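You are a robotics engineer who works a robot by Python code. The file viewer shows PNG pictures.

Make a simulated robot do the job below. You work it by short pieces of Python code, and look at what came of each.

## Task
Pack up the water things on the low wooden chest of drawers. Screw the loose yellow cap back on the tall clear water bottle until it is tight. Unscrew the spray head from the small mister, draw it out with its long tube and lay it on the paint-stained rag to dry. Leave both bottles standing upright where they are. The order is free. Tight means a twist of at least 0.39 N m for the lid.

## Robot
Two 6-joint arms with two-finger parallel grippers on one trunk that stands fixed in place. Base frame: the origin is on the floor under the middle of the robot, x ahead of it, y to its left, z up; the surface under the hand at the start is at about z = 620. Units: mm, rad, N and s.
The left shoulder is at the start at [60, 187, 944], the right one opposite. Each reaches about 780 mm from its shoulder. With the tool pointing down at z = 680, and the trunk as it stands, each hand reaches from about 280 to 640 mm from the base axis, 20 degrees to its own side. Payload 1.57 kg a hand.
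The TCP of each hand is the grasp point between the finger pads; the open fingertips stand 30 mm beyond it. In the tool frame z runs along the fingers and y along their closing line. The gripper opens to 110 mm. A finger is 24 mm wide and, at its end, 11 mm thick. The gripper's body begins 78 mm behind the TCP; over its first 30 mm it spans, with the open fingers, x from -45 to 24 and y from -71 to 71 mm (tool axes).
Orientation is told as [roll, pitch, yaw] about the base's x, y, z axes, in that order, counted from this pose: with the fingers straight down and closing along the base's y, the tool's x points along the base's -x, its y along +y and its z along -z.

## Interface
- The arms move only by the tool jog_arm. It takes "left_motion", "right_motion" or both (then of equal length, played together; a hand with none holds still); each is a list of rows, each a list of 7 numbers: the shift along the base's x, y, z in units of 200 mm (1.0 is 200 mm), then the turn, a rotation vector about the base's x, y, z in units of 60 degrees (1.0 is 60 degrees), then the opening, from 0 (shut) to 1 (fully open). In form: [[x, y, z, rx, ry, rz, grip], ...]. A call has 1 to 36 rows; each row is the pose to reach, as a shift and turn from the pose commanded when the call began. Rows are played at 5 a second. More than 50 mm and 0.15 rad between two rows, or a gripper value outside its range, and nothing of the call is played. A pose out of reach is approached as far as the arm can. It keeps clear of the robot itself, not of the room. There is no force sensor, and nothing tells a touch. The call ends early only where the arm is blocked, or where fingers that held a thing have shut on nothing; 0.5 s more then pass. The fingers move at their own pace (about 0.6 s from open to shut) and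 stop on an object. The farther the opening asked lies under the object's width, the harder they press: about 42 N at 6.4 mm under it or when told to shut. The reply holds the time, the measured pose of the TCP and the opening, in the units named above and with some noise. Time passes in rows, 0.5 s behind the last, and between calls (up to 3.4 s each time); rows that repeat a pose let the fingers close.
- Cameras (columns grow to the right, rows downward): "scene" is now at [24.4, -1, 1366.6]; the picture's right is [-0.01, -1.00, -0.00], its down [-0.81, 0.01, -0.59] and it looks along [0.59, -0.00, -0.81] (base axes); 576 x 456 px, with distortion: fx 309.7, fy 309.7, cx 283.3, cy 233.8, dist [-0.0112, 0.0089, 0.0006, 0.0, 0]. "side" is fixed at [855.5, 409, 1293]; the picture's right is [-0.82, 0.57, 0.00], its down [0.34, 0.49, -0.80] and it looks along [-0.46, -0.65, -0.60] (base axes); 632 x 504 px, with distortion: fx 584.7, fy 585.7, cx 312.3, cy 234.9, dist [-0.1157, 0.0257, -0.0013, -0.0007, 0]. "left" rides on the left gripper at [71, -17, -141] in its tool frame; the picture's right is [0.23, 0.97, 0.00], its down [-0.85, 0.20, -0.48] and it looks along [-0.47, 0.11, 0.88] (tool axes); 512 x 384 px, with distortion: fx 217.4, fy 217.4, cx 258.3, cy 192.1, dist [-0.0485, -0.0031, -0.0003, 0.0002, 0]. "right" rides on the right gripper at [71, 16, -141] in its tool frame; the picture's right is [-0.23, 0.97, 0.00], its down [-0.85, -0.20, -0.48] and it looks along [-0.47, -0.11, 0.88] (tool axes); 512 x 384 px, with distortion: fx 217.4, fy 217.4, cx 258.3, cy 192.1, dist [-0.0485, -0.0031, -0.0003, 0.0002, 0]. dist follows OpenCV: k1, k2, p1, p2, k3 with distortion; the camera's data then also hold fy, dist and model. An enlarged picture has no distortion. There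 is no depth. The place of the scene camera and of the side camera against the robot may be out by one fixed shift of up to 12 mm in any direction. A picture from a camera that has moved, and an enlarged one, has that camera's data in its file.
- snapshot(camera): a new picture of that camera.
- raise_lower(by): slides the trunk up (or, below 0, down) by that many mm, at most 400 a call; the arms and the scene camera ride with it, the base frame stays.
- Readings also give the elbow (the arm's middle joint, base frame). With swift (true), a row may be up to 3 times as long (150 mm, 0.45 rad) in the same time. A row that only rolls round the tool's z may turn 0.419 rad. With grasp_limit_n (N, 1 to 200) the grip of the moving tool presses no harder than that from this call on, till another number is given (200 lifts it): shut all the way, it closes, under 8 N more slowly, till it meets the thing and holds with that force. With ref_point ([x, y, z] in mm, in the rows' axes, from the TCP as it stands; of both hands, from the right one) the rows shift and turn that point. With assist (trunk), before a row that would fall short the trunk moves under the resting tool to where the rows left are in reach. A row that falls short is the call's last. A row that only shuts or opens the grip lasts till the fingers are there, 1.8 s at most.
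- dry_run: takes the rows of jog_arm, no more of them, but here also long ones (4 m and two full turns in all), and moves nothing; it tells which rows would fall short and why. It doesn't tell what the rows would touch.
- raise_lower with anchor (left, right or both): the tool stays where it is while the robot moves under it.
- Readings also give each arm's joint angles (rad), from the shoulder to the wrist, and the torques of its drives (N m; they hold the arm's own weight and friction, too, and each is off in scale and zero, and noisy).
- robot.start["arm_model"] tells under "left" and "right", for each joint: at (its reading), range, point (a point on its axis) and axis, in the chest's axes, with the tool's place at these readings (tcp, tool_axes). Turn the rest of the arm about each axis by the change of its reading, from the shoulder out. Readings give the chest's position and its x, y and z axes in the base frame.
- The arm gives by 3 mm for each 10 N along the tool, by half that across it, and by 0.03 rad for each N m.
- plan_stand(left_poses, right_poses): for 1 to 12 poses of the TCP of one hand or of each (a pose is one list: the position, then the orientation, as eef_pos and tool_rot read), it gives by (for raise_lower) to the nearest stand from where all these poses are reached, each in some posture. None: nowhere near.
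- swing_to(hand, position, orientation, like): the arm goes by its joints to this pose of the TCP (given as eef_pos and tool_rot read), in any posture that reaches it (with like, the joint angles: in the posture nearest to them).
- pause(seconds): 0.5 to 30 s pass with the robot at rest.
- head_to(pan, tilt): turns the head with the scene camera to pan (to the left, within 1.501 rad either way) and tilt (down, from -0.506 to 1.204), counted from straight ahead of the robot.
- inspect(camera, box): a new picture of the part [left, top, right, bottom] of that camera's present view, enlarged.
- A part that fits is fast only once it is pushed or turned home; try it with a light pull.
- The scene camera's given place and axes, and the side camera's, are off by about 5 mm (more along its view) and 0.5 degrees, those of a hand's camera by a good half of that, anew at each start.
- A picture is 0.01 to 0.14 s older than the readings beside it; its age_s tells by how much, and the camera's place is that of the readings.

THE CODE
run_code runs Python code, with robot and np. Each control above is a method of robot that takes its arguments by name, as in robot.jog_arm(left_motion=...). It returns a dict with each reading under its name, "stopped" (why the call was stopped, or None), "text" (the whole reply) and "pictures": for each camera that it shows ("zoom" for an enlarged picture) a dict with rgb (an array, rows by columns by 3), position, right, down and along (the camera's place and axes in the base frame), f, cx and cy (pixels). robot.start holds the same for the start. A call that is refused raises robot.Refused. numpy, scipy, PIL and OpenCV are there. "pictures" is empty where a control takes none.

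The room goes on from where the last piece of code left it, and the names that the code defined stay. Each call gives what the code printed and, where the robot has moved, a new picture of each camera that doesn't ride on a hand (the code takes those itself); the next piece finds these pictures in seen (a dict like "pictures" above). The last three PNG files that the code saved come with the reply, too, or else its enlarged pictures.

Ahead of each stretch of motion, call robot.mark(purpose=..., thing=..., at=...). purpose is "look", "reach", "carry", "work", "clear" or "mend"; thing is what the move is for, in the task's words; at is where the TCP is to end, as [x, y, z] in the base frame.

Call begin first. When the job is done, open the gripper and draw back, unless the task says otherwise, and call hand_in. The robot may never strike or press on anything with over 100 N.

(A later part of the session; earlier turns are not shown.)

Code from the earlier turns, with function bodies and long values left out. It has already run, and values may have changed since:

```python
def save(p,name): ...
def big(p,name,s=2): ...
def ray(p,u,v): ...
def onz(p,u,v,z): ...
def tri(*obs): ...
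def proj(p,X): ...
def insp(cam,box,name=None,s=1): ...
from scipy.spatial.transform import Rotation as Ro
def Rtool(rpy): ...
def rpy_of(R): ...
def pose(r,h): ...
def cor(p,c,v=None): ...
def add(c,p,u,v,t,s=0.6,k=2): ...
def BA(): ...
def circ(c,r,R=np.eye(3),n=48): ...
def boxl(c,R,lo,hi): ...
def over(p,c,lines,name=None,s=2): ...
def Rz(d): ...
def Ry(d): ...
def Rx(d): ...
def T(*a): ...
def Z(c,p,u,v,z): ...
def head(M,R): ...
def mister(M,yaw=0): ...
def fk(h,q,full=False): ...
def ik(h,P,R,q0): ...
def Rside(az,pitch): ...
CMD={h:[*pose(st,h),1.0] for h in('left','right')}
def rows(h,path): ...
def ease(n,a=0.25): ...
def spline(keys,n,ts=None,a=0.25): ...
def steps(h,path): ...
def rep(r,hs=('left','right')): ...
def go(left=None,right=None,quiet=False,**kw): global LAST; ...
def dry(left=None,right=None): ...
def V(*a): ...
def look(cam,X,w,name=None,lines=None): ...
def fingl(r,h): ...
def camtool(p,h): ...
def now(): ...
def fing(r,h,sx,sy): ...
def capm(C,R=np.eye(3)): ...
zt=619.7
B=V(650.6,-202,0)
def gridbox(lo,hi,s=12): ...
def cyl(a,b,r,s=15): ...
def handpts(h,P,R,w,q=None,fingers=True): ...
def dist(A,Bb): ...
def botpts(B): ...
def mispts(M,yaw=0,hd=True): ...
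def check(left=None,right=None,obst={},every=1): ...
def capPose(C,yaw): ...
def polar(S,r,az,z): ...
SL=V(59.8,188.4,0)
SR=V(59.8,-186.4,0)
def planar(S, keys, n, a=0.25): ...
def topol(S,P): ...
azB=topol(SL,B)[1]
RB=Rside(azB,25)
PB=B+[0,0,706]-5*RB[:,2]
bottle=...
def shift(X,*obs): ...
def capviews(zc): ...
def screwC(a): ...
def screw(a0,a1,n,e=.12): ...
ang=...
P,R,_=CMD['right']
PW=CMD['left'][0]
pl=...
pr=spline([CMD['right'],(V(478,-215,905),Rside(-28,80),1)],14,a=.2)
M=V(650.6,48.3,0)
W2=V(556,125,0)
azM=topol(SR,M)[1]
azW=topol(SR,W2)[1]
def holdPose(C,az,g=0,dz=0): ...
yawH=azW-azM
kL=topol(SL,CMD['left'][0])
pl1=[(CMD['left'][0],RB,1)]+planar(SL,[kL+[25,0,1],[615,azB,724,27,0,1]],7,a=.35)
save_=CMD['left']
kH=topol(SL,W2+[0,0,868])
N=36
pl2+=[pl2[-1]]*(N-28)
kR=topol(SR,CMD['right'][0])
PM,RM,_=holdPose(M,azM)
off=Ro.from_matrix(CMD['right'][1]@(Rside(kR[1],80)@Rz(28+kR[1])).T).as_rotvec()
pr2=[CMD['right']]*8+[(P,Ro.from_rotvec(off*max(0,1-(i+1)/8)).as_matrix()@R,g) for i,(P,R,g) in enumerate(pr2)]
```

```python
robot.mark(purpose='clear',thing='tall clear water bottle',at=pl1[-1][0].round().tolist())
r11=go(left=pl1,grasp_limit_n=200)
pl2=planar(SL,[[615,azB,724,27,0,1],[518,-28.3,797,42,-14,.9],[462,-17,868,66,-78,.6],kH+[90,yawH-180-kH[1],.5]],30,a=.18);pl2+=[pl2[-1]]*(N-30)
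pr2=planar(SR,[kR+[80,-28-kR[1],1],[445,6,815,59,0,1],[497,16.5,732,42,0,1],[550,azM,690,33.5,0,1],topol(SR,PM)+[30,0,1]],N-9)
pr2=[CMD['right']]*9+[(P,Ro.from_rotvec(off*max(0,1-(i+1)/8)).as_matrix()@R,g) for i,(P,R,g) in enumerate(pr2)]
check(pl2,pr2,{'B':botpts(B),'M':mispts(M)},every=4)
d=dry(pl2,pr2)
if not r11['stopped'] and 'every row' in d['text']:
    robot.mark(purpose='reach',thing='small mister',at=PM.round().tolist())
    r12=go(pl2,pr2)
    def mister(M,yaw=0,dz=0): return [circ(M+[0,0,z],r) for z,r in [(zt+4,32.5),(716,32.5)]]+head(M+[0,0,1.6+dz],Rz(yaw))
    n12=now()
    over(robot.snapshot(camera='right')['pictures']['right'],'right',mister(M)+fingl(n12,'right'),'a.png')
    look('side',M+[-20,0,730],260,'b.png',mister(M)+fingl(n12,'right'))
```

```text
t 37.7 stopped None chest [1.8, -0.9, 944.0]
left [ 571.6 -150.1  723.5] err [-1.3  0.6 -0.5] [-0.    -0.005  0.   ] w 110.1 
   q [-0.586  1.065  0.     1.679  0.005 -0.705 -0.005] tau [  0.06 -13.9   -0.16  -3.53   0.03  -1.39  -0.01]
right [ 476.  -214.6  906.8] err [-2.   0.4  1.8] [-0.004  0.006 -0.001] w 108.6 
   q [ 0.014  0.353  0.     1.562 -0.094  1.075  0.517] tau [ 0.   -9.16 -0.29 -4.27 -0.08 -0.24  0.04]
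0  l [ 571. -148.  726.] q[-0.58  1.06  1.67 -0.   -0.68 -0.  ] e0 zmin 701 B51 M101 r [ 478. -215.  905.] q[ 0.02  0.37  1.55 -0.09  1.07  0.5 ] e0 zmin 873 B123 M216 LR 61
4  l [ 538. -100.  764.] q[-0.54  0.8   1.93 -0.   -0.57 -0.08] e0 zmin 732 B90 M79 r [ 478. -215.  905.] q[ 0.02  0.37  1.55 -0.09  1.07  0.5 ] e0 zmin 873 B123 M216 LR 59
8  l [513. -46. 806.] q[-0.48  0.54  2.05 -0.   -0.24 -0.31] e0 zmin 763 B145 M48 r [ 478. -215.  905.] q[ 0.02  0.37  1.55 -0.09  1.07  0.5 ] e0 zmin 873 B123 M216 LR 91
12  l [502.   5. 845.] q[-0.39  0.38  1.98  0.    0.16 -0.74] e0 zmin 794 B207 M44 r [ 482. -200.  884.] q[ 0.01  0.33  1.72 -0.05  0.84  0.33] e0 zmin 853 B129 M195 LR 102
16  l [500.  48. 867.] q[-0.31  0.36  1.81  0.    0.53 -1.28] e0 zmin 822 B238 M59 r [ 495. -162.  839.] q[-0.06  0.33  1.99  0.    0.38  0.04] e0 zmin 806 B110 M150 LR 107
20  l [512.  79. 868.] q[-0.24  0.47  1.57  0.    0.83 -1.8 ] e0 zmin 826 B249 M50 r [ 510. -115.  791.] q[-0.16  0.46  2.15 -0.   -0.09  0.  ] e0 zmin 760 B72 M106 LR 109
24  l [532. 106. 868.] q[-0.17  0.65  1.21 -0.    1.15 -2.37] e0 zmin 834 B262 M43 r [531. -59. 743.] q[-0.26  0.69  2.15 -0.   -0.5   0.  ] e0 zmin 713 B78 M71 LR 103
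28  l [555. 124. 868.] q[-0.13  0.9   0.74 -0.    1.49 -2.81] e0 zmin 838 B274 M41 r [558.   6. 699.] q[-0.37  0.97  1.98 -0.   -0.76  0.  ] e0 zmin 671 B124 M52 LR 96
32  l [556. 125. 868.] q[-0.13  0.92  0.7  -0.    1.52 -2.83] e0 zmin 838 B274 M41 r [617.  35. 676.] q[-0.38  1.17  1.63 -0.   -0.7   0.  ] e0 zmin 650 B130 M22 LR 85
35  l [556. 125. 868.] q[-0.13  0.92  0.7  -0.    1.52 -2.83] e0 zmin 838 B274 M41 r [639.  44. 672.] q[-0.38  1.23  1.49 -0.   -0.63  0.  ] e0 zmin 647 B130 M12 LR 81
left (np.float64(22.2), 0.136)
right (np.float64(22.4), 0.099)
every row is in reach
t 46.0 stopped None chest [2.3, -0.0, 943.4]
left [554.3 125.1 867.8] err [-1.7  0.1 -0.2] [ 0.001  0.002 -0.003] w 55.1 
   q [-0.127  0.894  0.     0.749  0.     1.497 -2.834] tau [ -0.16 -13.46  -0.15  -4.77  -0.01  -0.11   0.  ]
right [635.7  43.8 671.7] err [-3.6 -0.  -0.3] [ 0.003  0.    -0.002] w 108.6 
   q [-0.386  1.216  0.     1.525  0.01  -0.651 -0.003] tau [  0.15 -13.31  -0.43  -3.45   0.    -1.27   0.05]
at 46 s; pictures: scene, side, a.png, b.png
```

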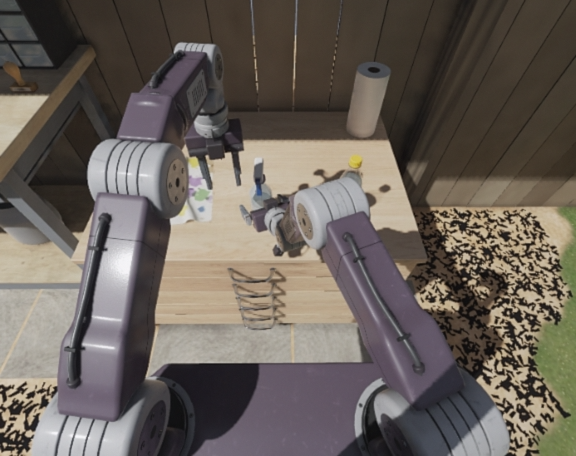

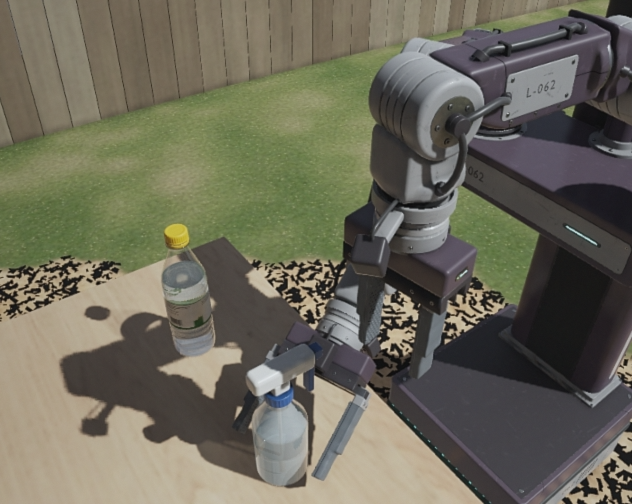

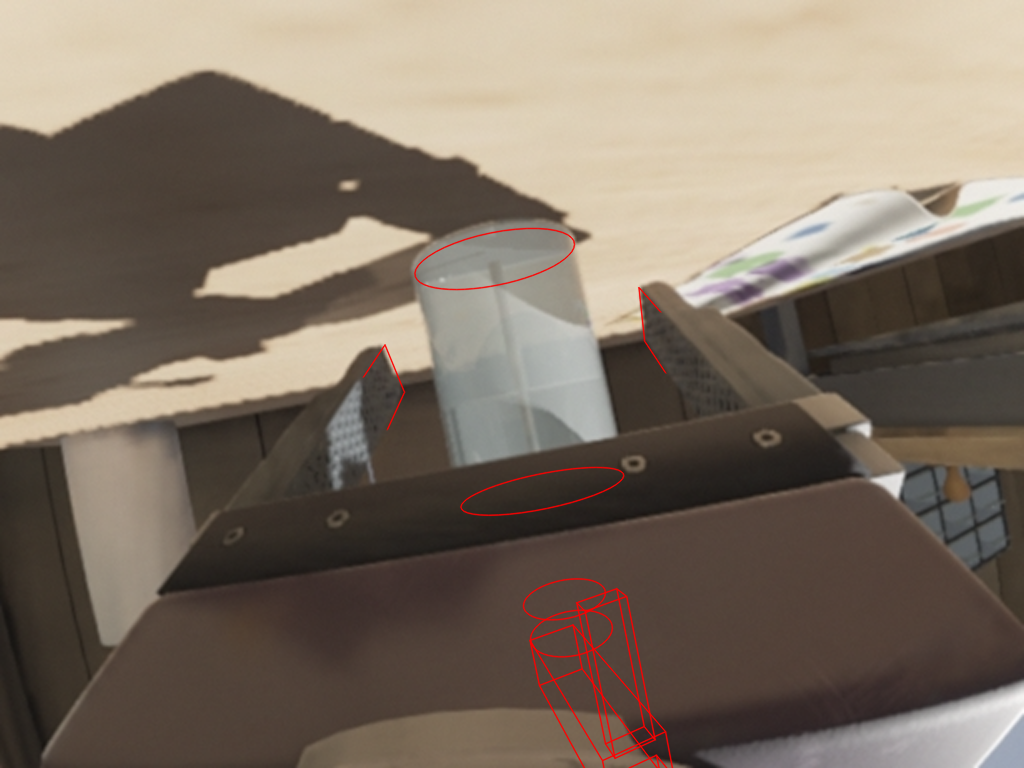

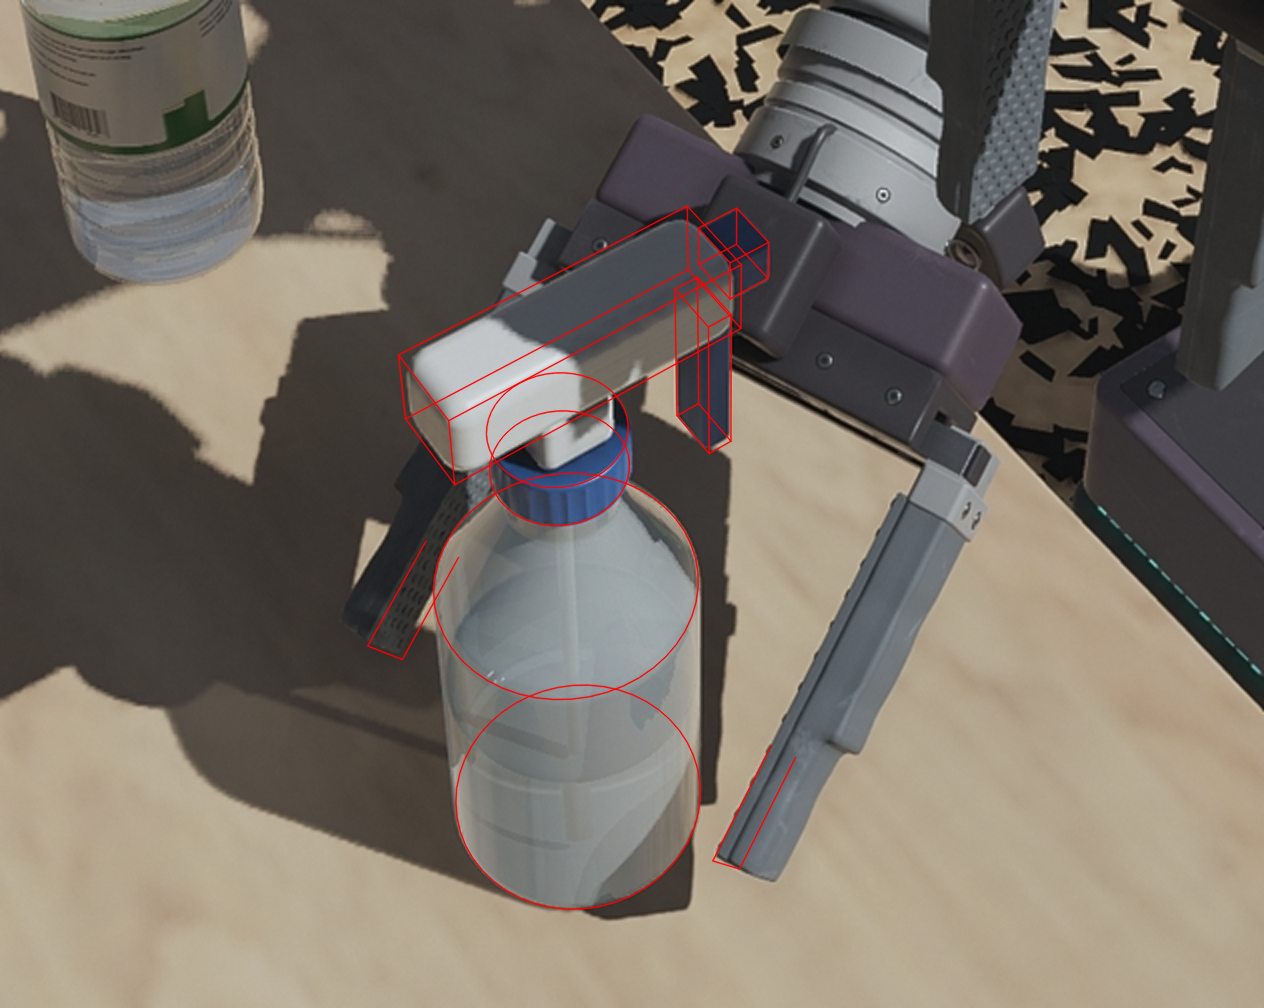

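```python
r13=go(right=[(PM,RM,0)],grasp_limit_n=36)
if 58<r13['right_width']<70:
    def mid(s,dz): return holdPose(M+(W2-M)*s,azM+(azW-azM)*s,0,dz)
    pr=spline([CMD['right'],mid(.04,5),mid(.5,8),mid(.96,5),mid(1,-.8)],13,ts=[0,1,3,5,6],a=.4)
    check(None,pr,{'B':botpts(B)},every=3)
    robot.mark(purpose='carry',thing='small mister',at=pr[-1][0].round().tolist())
    r14=go(right=pr)
    n14=now();L=mister(W2,yawH)+fingl(n14,'left')
    zU=look('side',W2+[0,0,800],170,'a.png',L)
    zV=look('scene',W2+[0,0,800],90,'b.png',L)
    zW=look('left',W2+[0,0,800],140,'c.png',L)
```

```text
t 47.6 stopped None chest [2.2, -0.0, 943.4]
left [554.2 125.2 867.9] err [-1.8  0.2 -0.1] [ 0.001  0.002 -0.001] w 55.1 
   q [-0.127  0.894  0.     0.749  0.     1.497 -2.834] tau [  0.01 -13.64  -0.17  -4.71   0.03  -0.12  -0.02]
right [636.5  42.8 671.4] err [-2.8 -1.  -0.6] [ 0.001  0.003 -0.002] w 64.6 
   q [-0.386  1.213  0.     1.524  0.012 -0.642 -0.003] tau [  0.18 -12.88  -0.28  -3.69  -0.13  -1.29   0.05]
0  r [639.  44. 673.] q[-0.38  1.23  1.49 -0.   -0.63  0.  ] e0 zmin 647 B140 LR 80
3  r [631.  50. 678.] q[-0.39  1.2   1.54 -0.   -0.64  0.  ] e0 zmin 653 B148 LR 73
6  r [585.  87. 680.] q[-0.48  1.15  1.69 -0.01 -0.74  0.  ] e0 zmin 655 B194 LR 73
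9  r [548. 116. 676.] q[-0.55  1.14  1.77 -0.   -0.81  0.  ] e0 zmin 651 B232 LR 85
12  r [546. 119. 671.] q[-0.56  1.15  1.76 -0.   -0.82  0.  ] e0 zmin 646 B235 LR 91
right (np.float64(21.9), 0.033)
t 50.5 stopped None chest [0.9, 0.5, 943.4]
left [553.4 124.8 867.6] err [-2.6 -0.2 -0.4] [ 0.001  0.    -0.001] w 55.1 
   q [-0.126  0.895  0.     0.749  0.     1.496 -2.834] tau [  0.16 -13.32  -0.19  -4.95   0.05  -0.06  -0.04]
right [543.9 120.  679.4] err [-1.8  1.4  8.2] [ 0.007 -0.024 -0.002] w 64.7 
   q [-0.571  1.133  0.     1.787  0.017 -0.85  -0.012] tau [-0.92 -2.77 -0.38  2.5  -0.44  2.91  0.1 ]
at 51 s; pictures: scene, side, a.png, b.png, c.png
```

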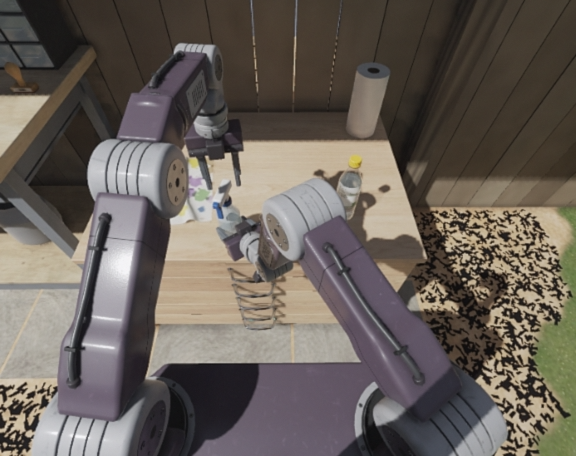

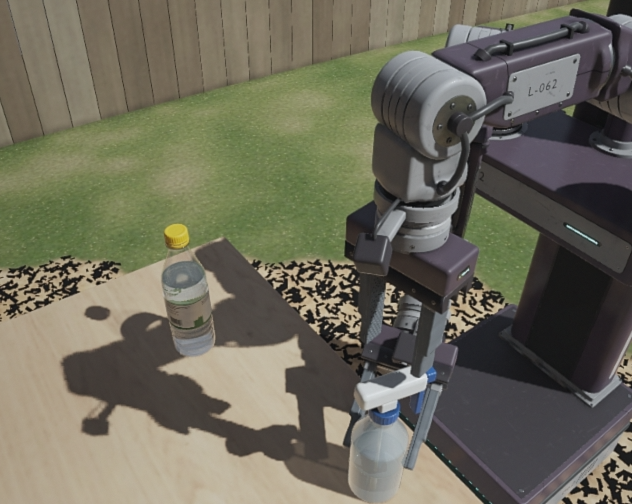

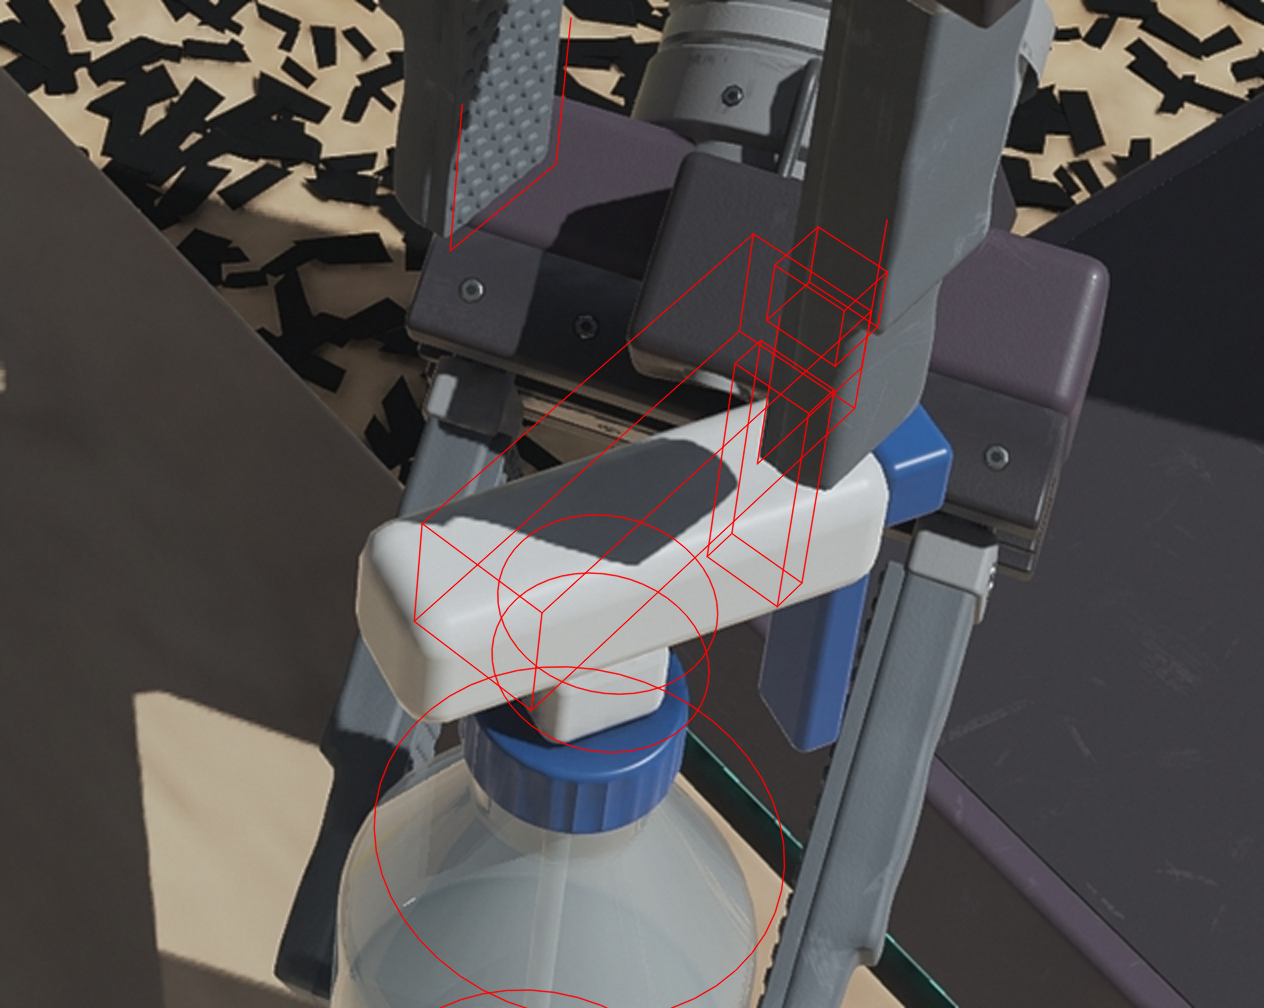

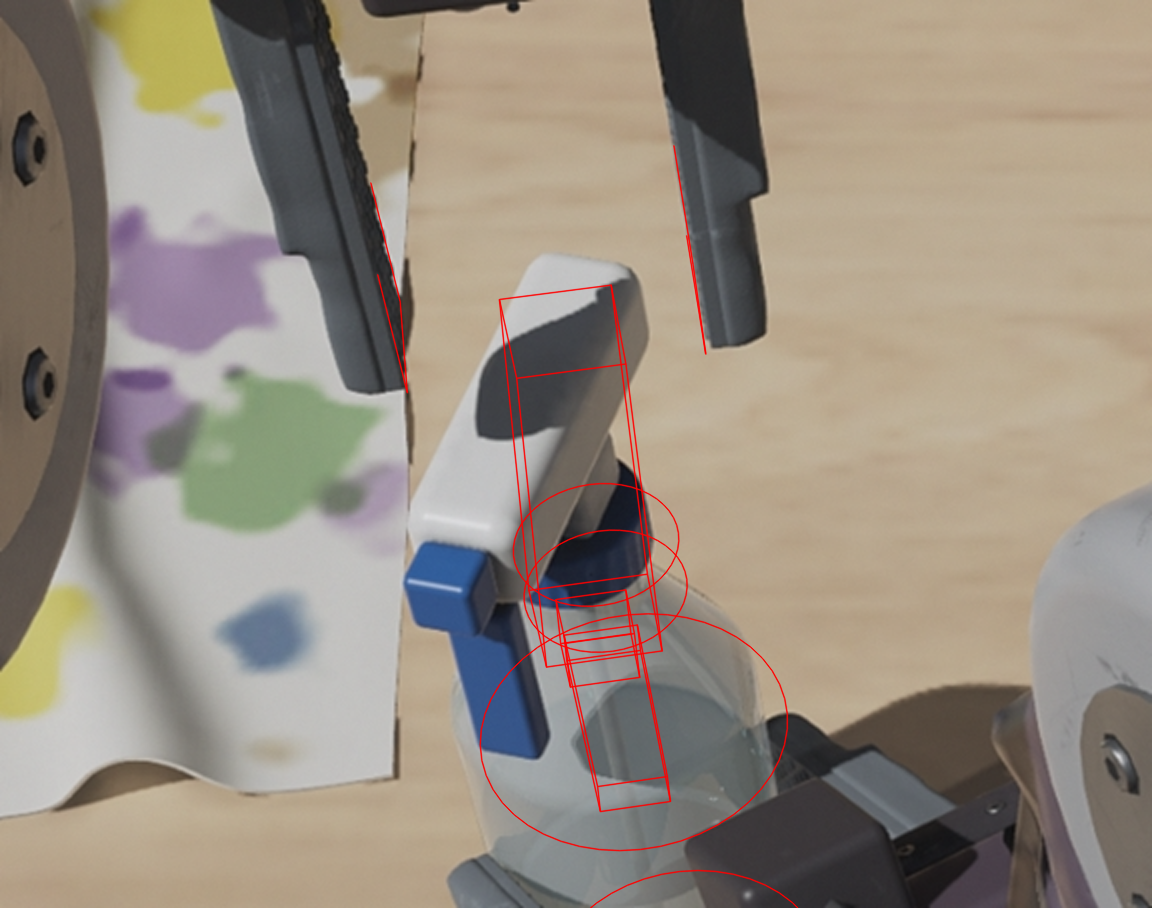

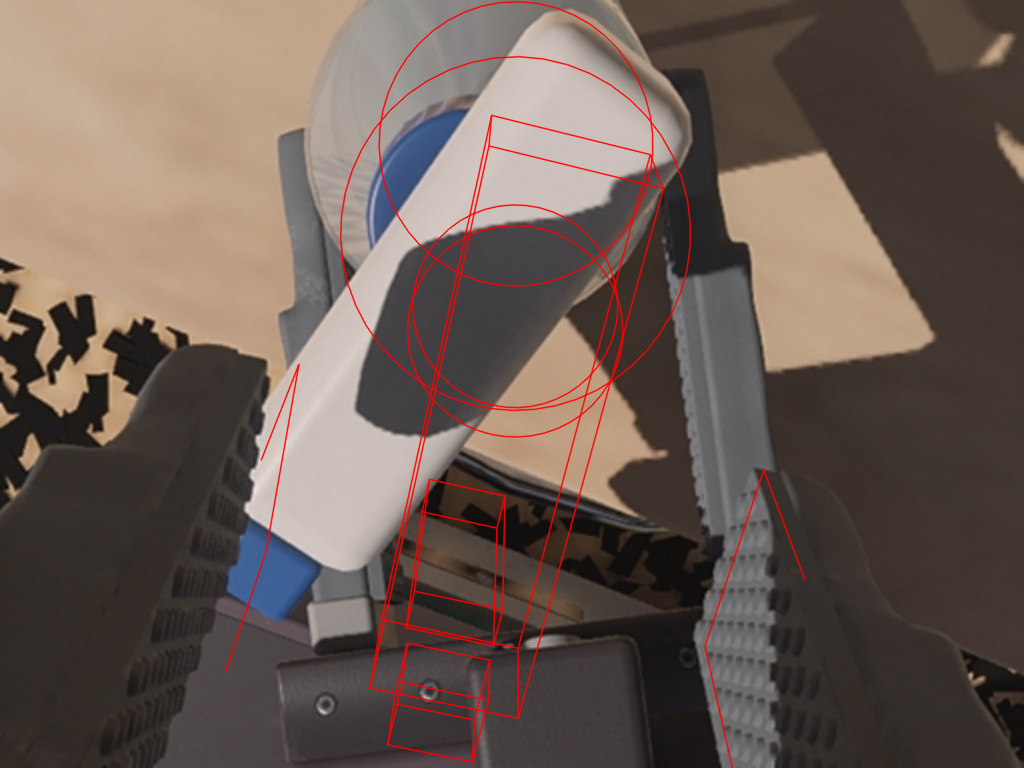

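```python
print(n14['right_eef_pos'],n14['left_eef_pos'])
nz=T(('scene',zV,437,587),('side',zU,930,425));bk=T(('scene',zV,585,262),('side',zU,398,603),('left',zW,628,62));print(nz,bk)
L=mister(W2,yawH)+fingl(n14,'right')
over(robot.snapshot(camera='right')['pictures']['right'],'right',L,'a.png')
zX=look('side',W2+[0,0,680],150,'b.png',fingl(n14,'right'))
zY=look('right',W2+[0,0,660],170,'c.png',fingl(n14,'right'))
```

```text
[545.24 118.82 678.93] [553.34 124.22 867.73]
(array([515.2, 146.1, 807.9]), [0.0, 0.0]) (array([600.9, 128.1, 809.1]), [1.3, 1.0, 2.0])
at 51 s; pictures: a.png, b.png, c.png
```

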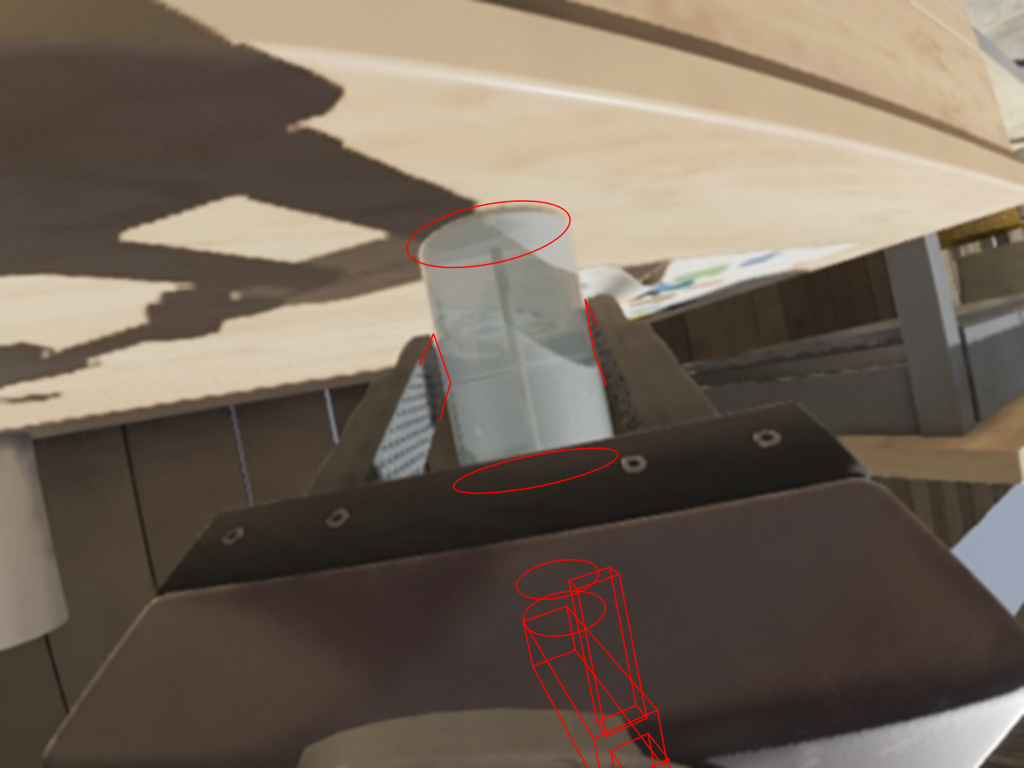

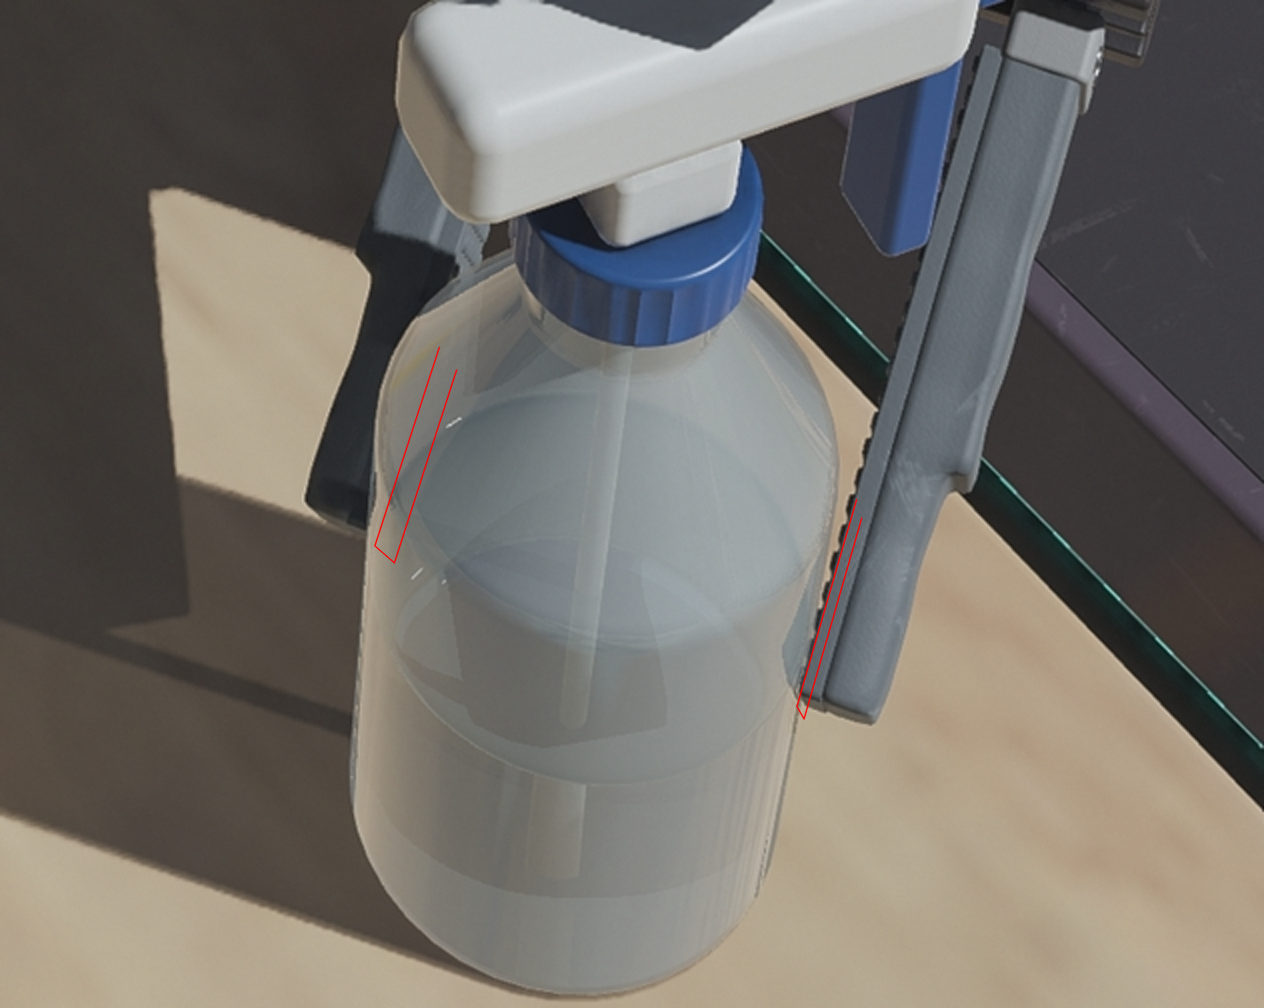

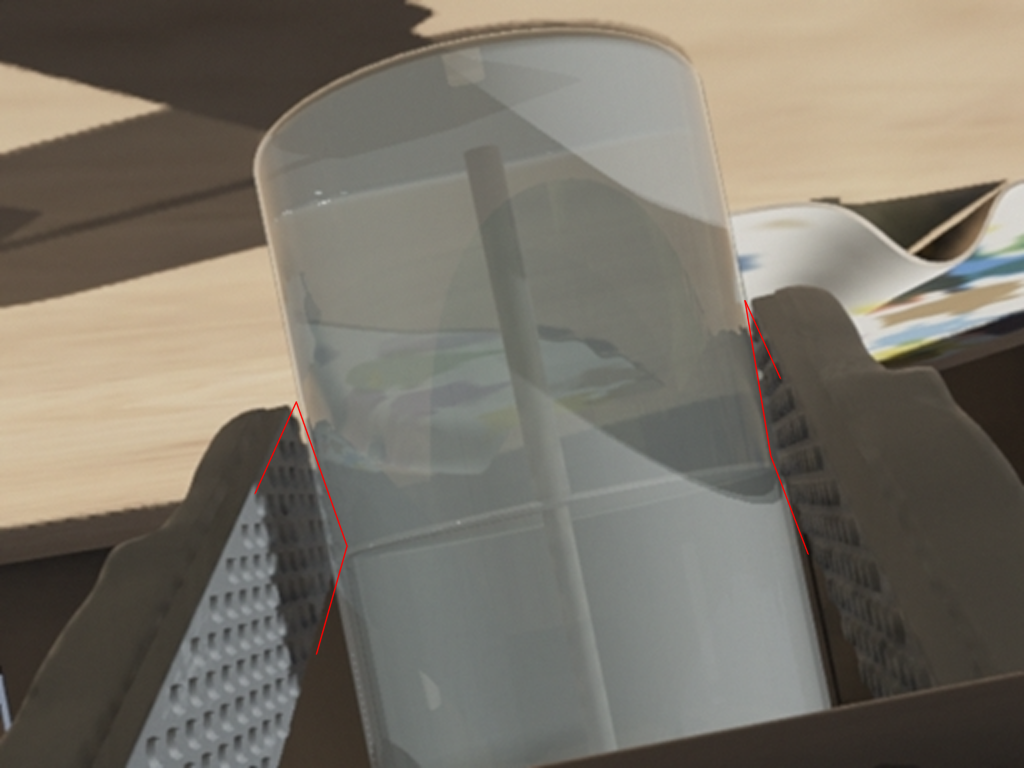

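```python
yaw2=-12.0
M2=nz[0]*[1,1,0]+Rz(yaw2)@V(55.6,0,0);print(M2)
L=mister(M2,yaw2)
over(zU,'side',L,'a.png');over(zV,'scene',L,'b.png');over(zX,'side',L,'c.png');
```

```text
[569.585 134.54    0.   ]
at 51 s; pictures: a.png, b.png, c.png
```

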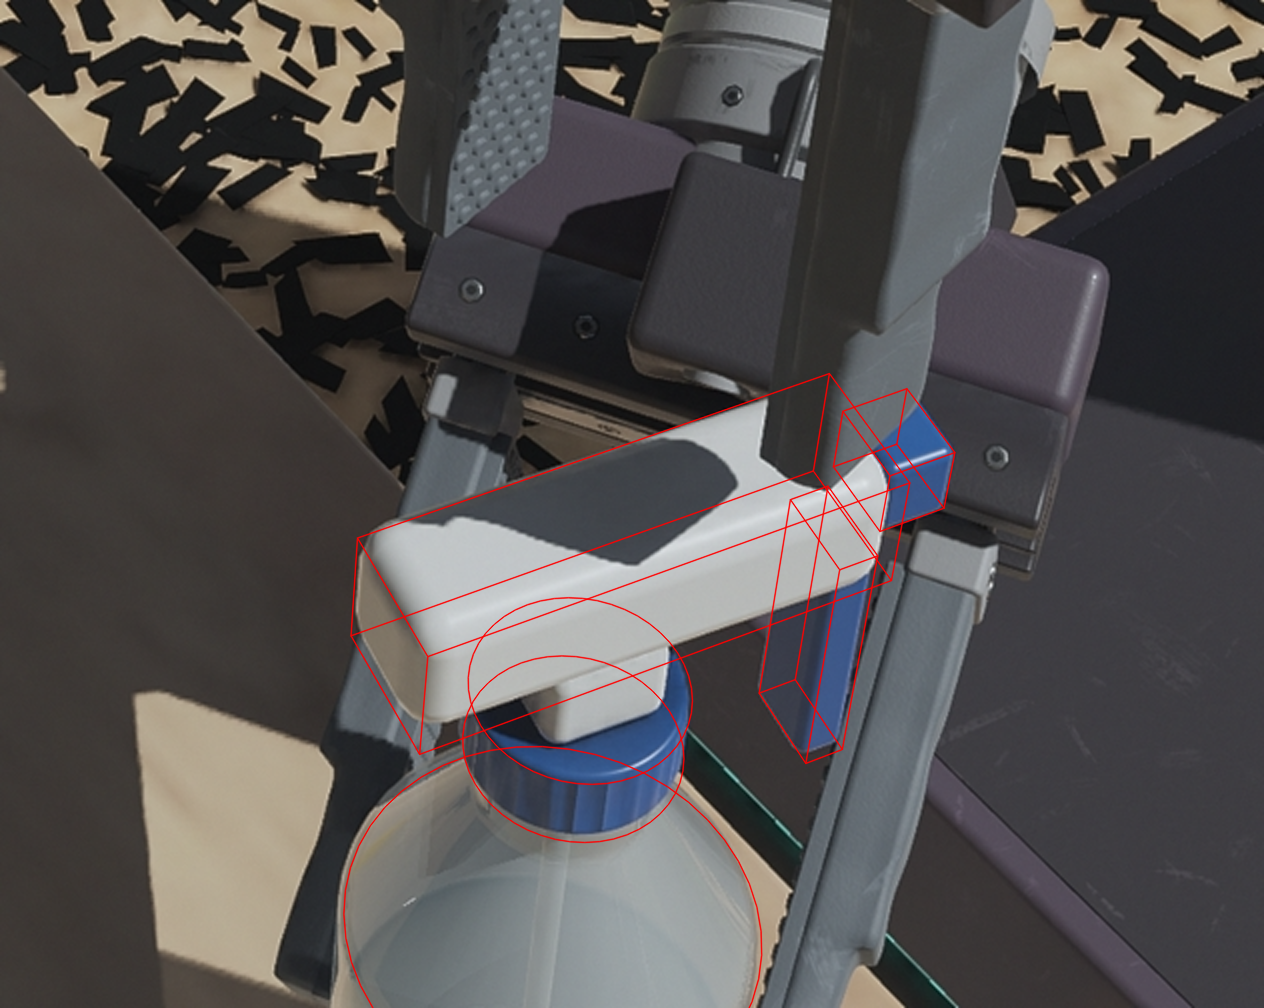

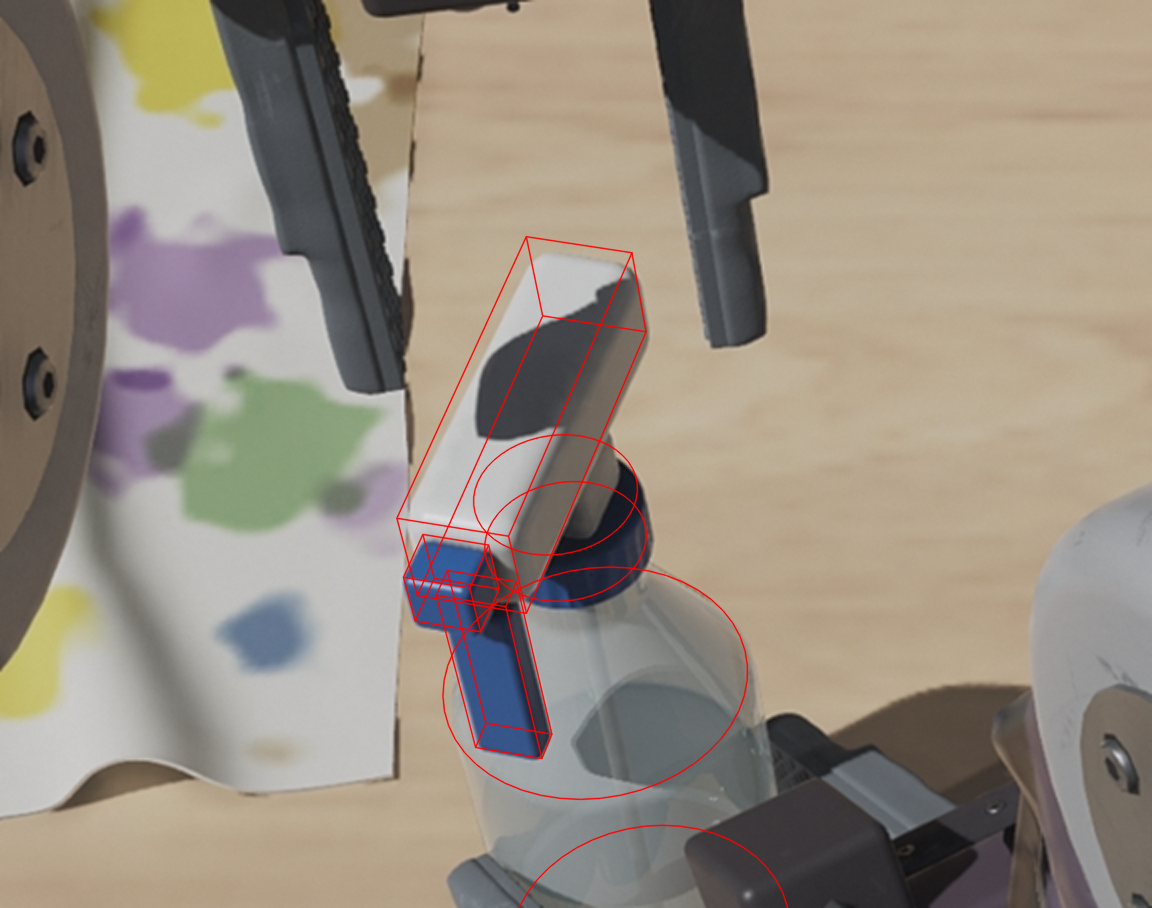

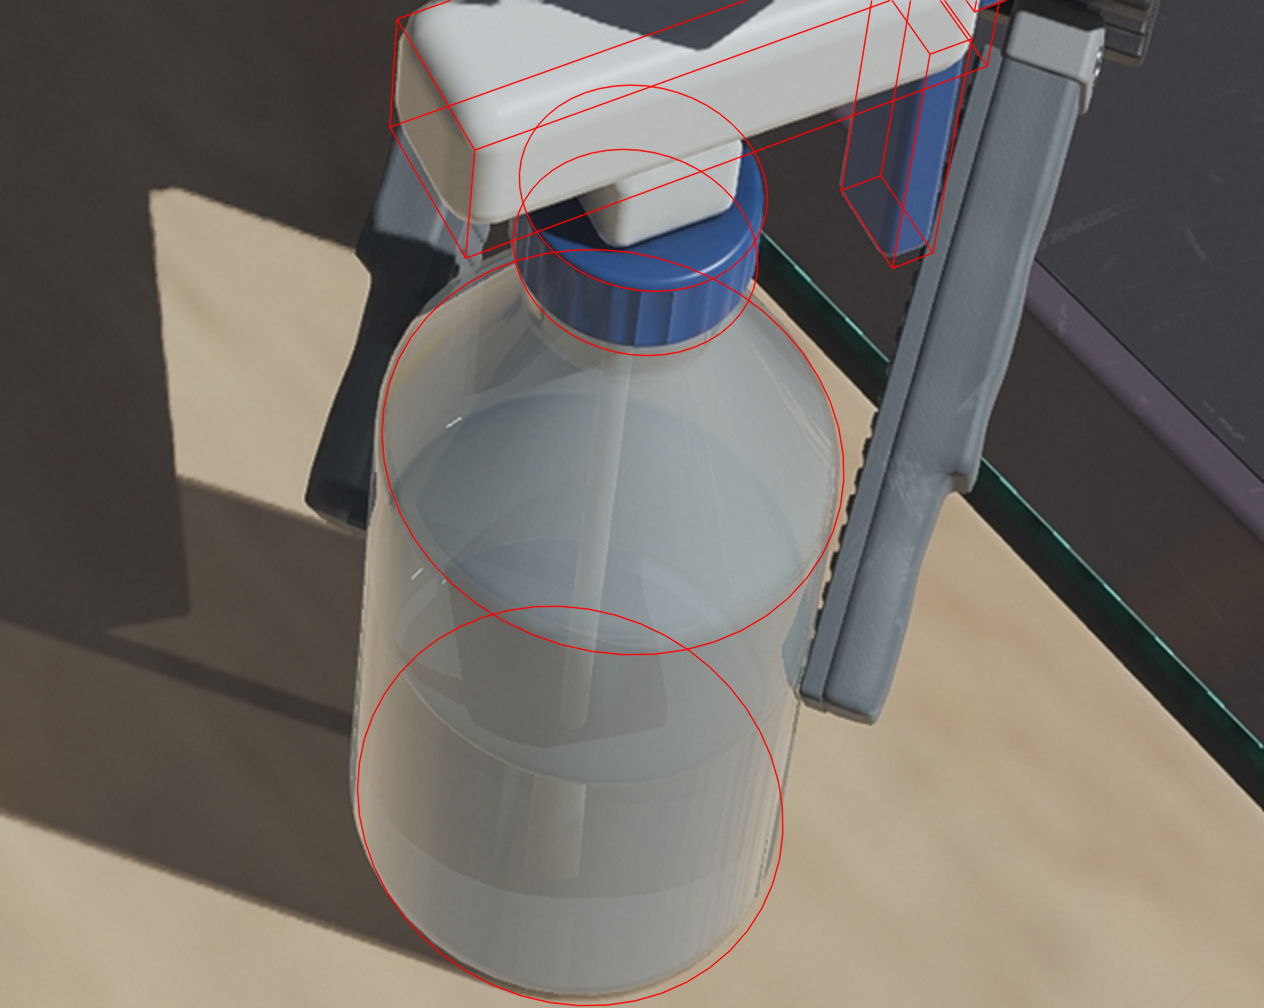

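```python
M2=V(569.4,133.5,0)
def holdPose(C,az,g=0,dz=0): R=Rside(az,30);return (C+[2,0,665+dz]-12*R[:,2],R,g)
P,R,_=CMD['right']
up=P+[0,0,7]
pr=[(P+[0,0,3.5],R,0),(up,R,0),(up,R,0),(up,R,.88)]+spline([(up,R,.88),holdPose(M2,14,.88)],8,a=.4)+[holdPose(M2,14,0)]*3
check(None,pr,{'B':botpts(B),'M':mispts(M2,-12)},every=2)
robot.mark(purpose='mend',thing='small mister',at=pr[-1][0].round().tolist())
r15=go(right=pr,grasp_limit_n=200)
n15=now();L=mister(M2,yaw2)+fingl(n15,'right')
look('side',M2+[0,0,740],200,'a.png',L);look('right',M2+[0,0,660],170,'b.png',L);
```

```text
0  r [546. 119. 675.] q[-0.56  1.14  1.77 -0.   -0.82  0.  ] e0 zmin 649 B235 M1 LR 88
2  r [546. 119. 678.] q[-0.56  1.13  1.78 -0.   -0.81  0.  ] e0 zmin 653 B235 M2 LR 85
4  r [546. 119. 678.] q[-0.57  1.13  1.77  0.02 -0.81 -0.01] e0 zmin 653 B232 M15 LR 85
6  r [551. 123. 676.] q[-0.62  1.15  1.73  0.2  -0.79 -0.06] e0 zmin 650 B239 M14 LR 86
8  r [556. 127. 673.] q[-0.68  1.17  1.66  0.42 -0.76 -0.14] e0 zmin 648 B245 M14 LR 80
10  r [561. 130. 671.] q[-0.72  1.2   1.58  0.62 -0.74 -0.23] e0 zmin 646 B248 M10 LR 72
12  r [561. 131. 671.] q[-0.73  1.21  1.57  0.64 -0.74 -0.25] e0 zmin 646 B258 M0 LR 71
14  r [561. 131. 671.] q[-0.73  1.21  1.57  0.64 -0.74 -0.25] e0 zmin 646 B258 M0 LR 71
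right (np.float64(3.7), 0.055)
t 54.6 stopped None chest [1.9, 0.4, 942.7]
left [554.5 124.8 867.5] err [-1.5 -0.2 -0.5] [ 0.001  0.002 -0.001] w 55.1 
   q [-0.126  0.89   0.     0.754  0.     1.496 -2.834] tau [  0.02 -13.73  -0.18  -4.68   0.04  -0.14  -0.02]
right [557.6 132.6 672.8] err [-3.7  1.6  1.8] [-0.002  0.002  0.004] w 64.1 
   q [-0.742  1.19   0.     1.593  0.654 -0.745 -0.25 ] tau [ -0.27 -12.72  -0.24  -3.36  -0.23  -1.23   0.09]
at 55 s; pictures: scene, side, a.png, b.png
```

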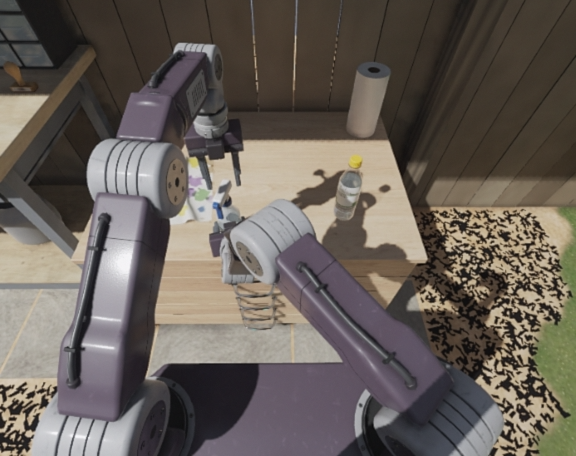

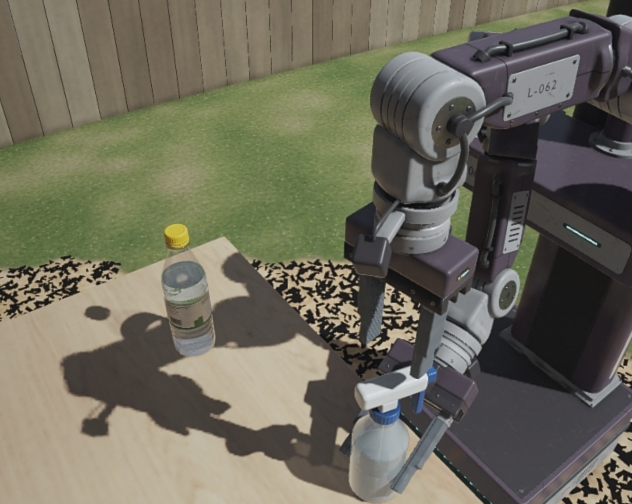

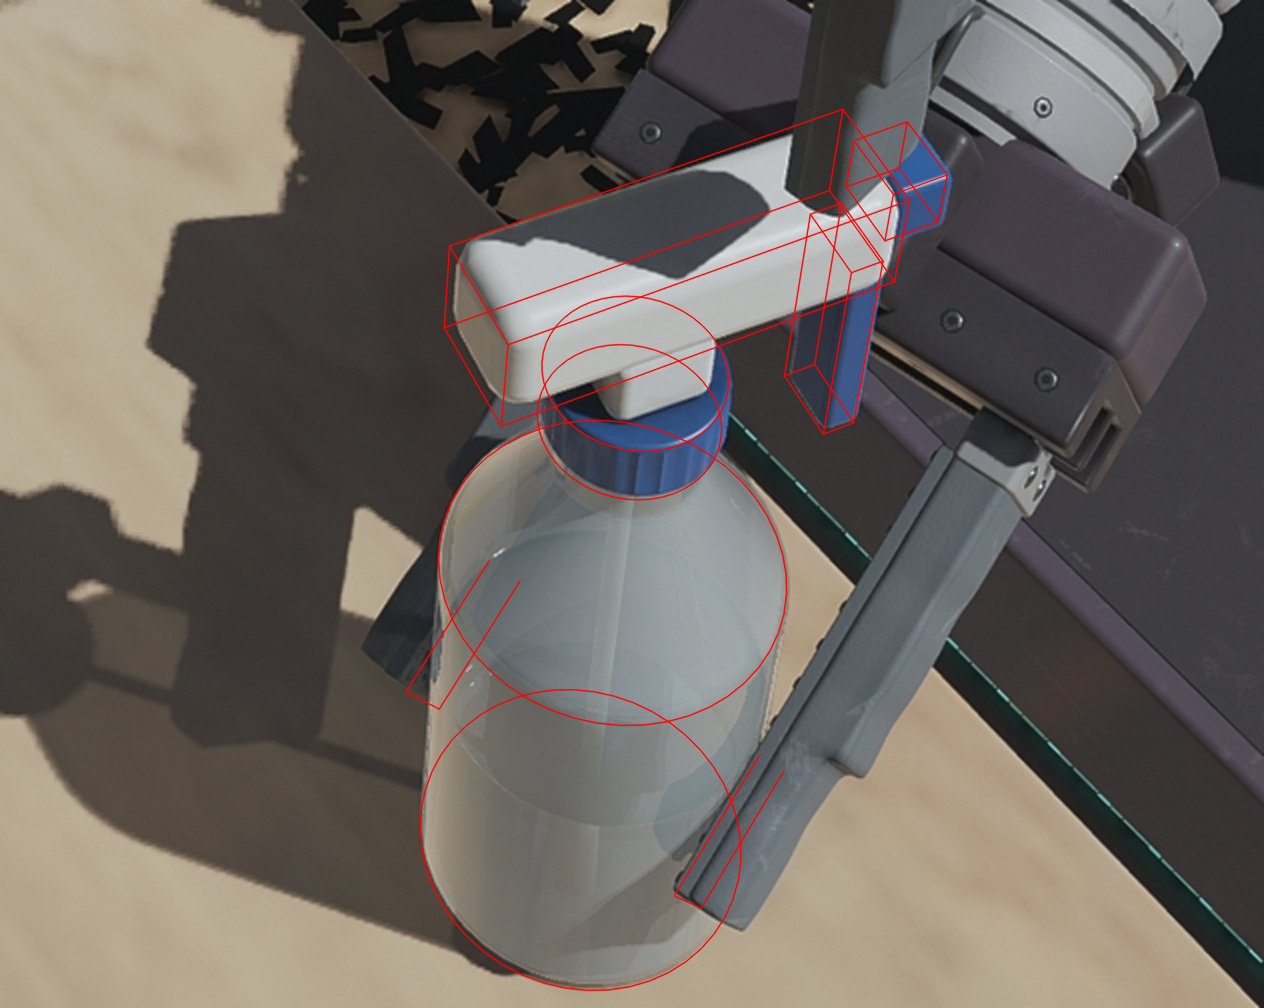

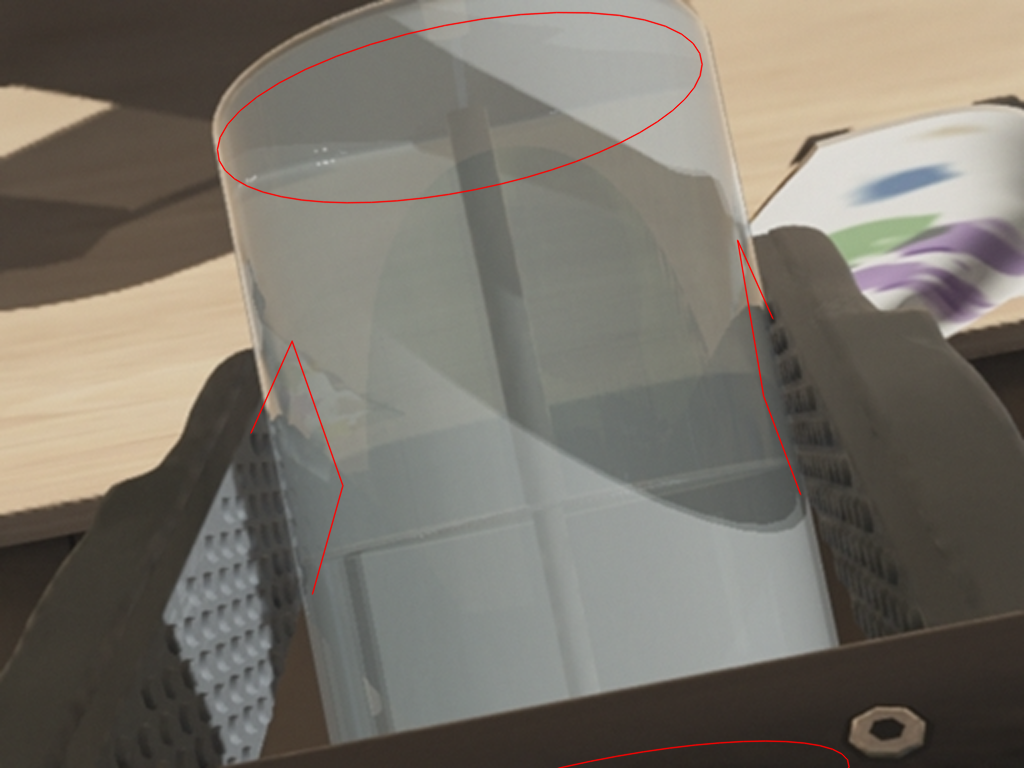

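```python
W2=V(557,126,0);azW=33.5;yawH=yaw2+azW-14
def mid(s,dz): return holdPose(M2+(W2-M2)*s,14+(azW-14)*s,0,dz)
pr=spline([CMD['right'],mid(.1,3.5),mid(.5,5),mid(.9,3.5),mid(1,-.3)],8,ts=[0,1,2.5,4,5],a=.35)
robot.mark(purpose='carry',thing='small mister',at=pr[-1][0].round().tolist())
r16=go(right=pr)
n16=now();L=mister(W2,yawH)+fingl(n16,'left');print(n16['left_eef_pos'])
zU=look('side',W2+[0,0,800],170,'a.png',L)
zV=look('scene',W2+[0,0,800],90,'b.png',L)
zW=look('left',W2+[0,0,800],140,'c.png',L)
```

```text
t 56.5 stopped None chest [2.3, 0.3, 942.7]
left [554.7 124.8 867.5] err [-1.3 -0.2 -0.5] [ 0.001  0.002 -0.001] w 55.1 
   q [-0.126  0.89   0.     0.756  0.     1.494 -2.834] tau [  0.02 -13.43  -0.19  -4.85   0.03  -0.1   -0.02]
right [548.  122.4 671.9] err [-2.3  2.1  1.2] [-0.004 -0.001  0.001] w 64.1 
   q [-0.557  1.145  0.     1.759 -0.03  -0.812  0.002] tau [  0.01 -12.93  -0.09  -3.56   0.    -1.9    0.01]
[554.37 124.92 868.04]
at 57 s; pictures: scene, side, a.png, b.png, c.png
```

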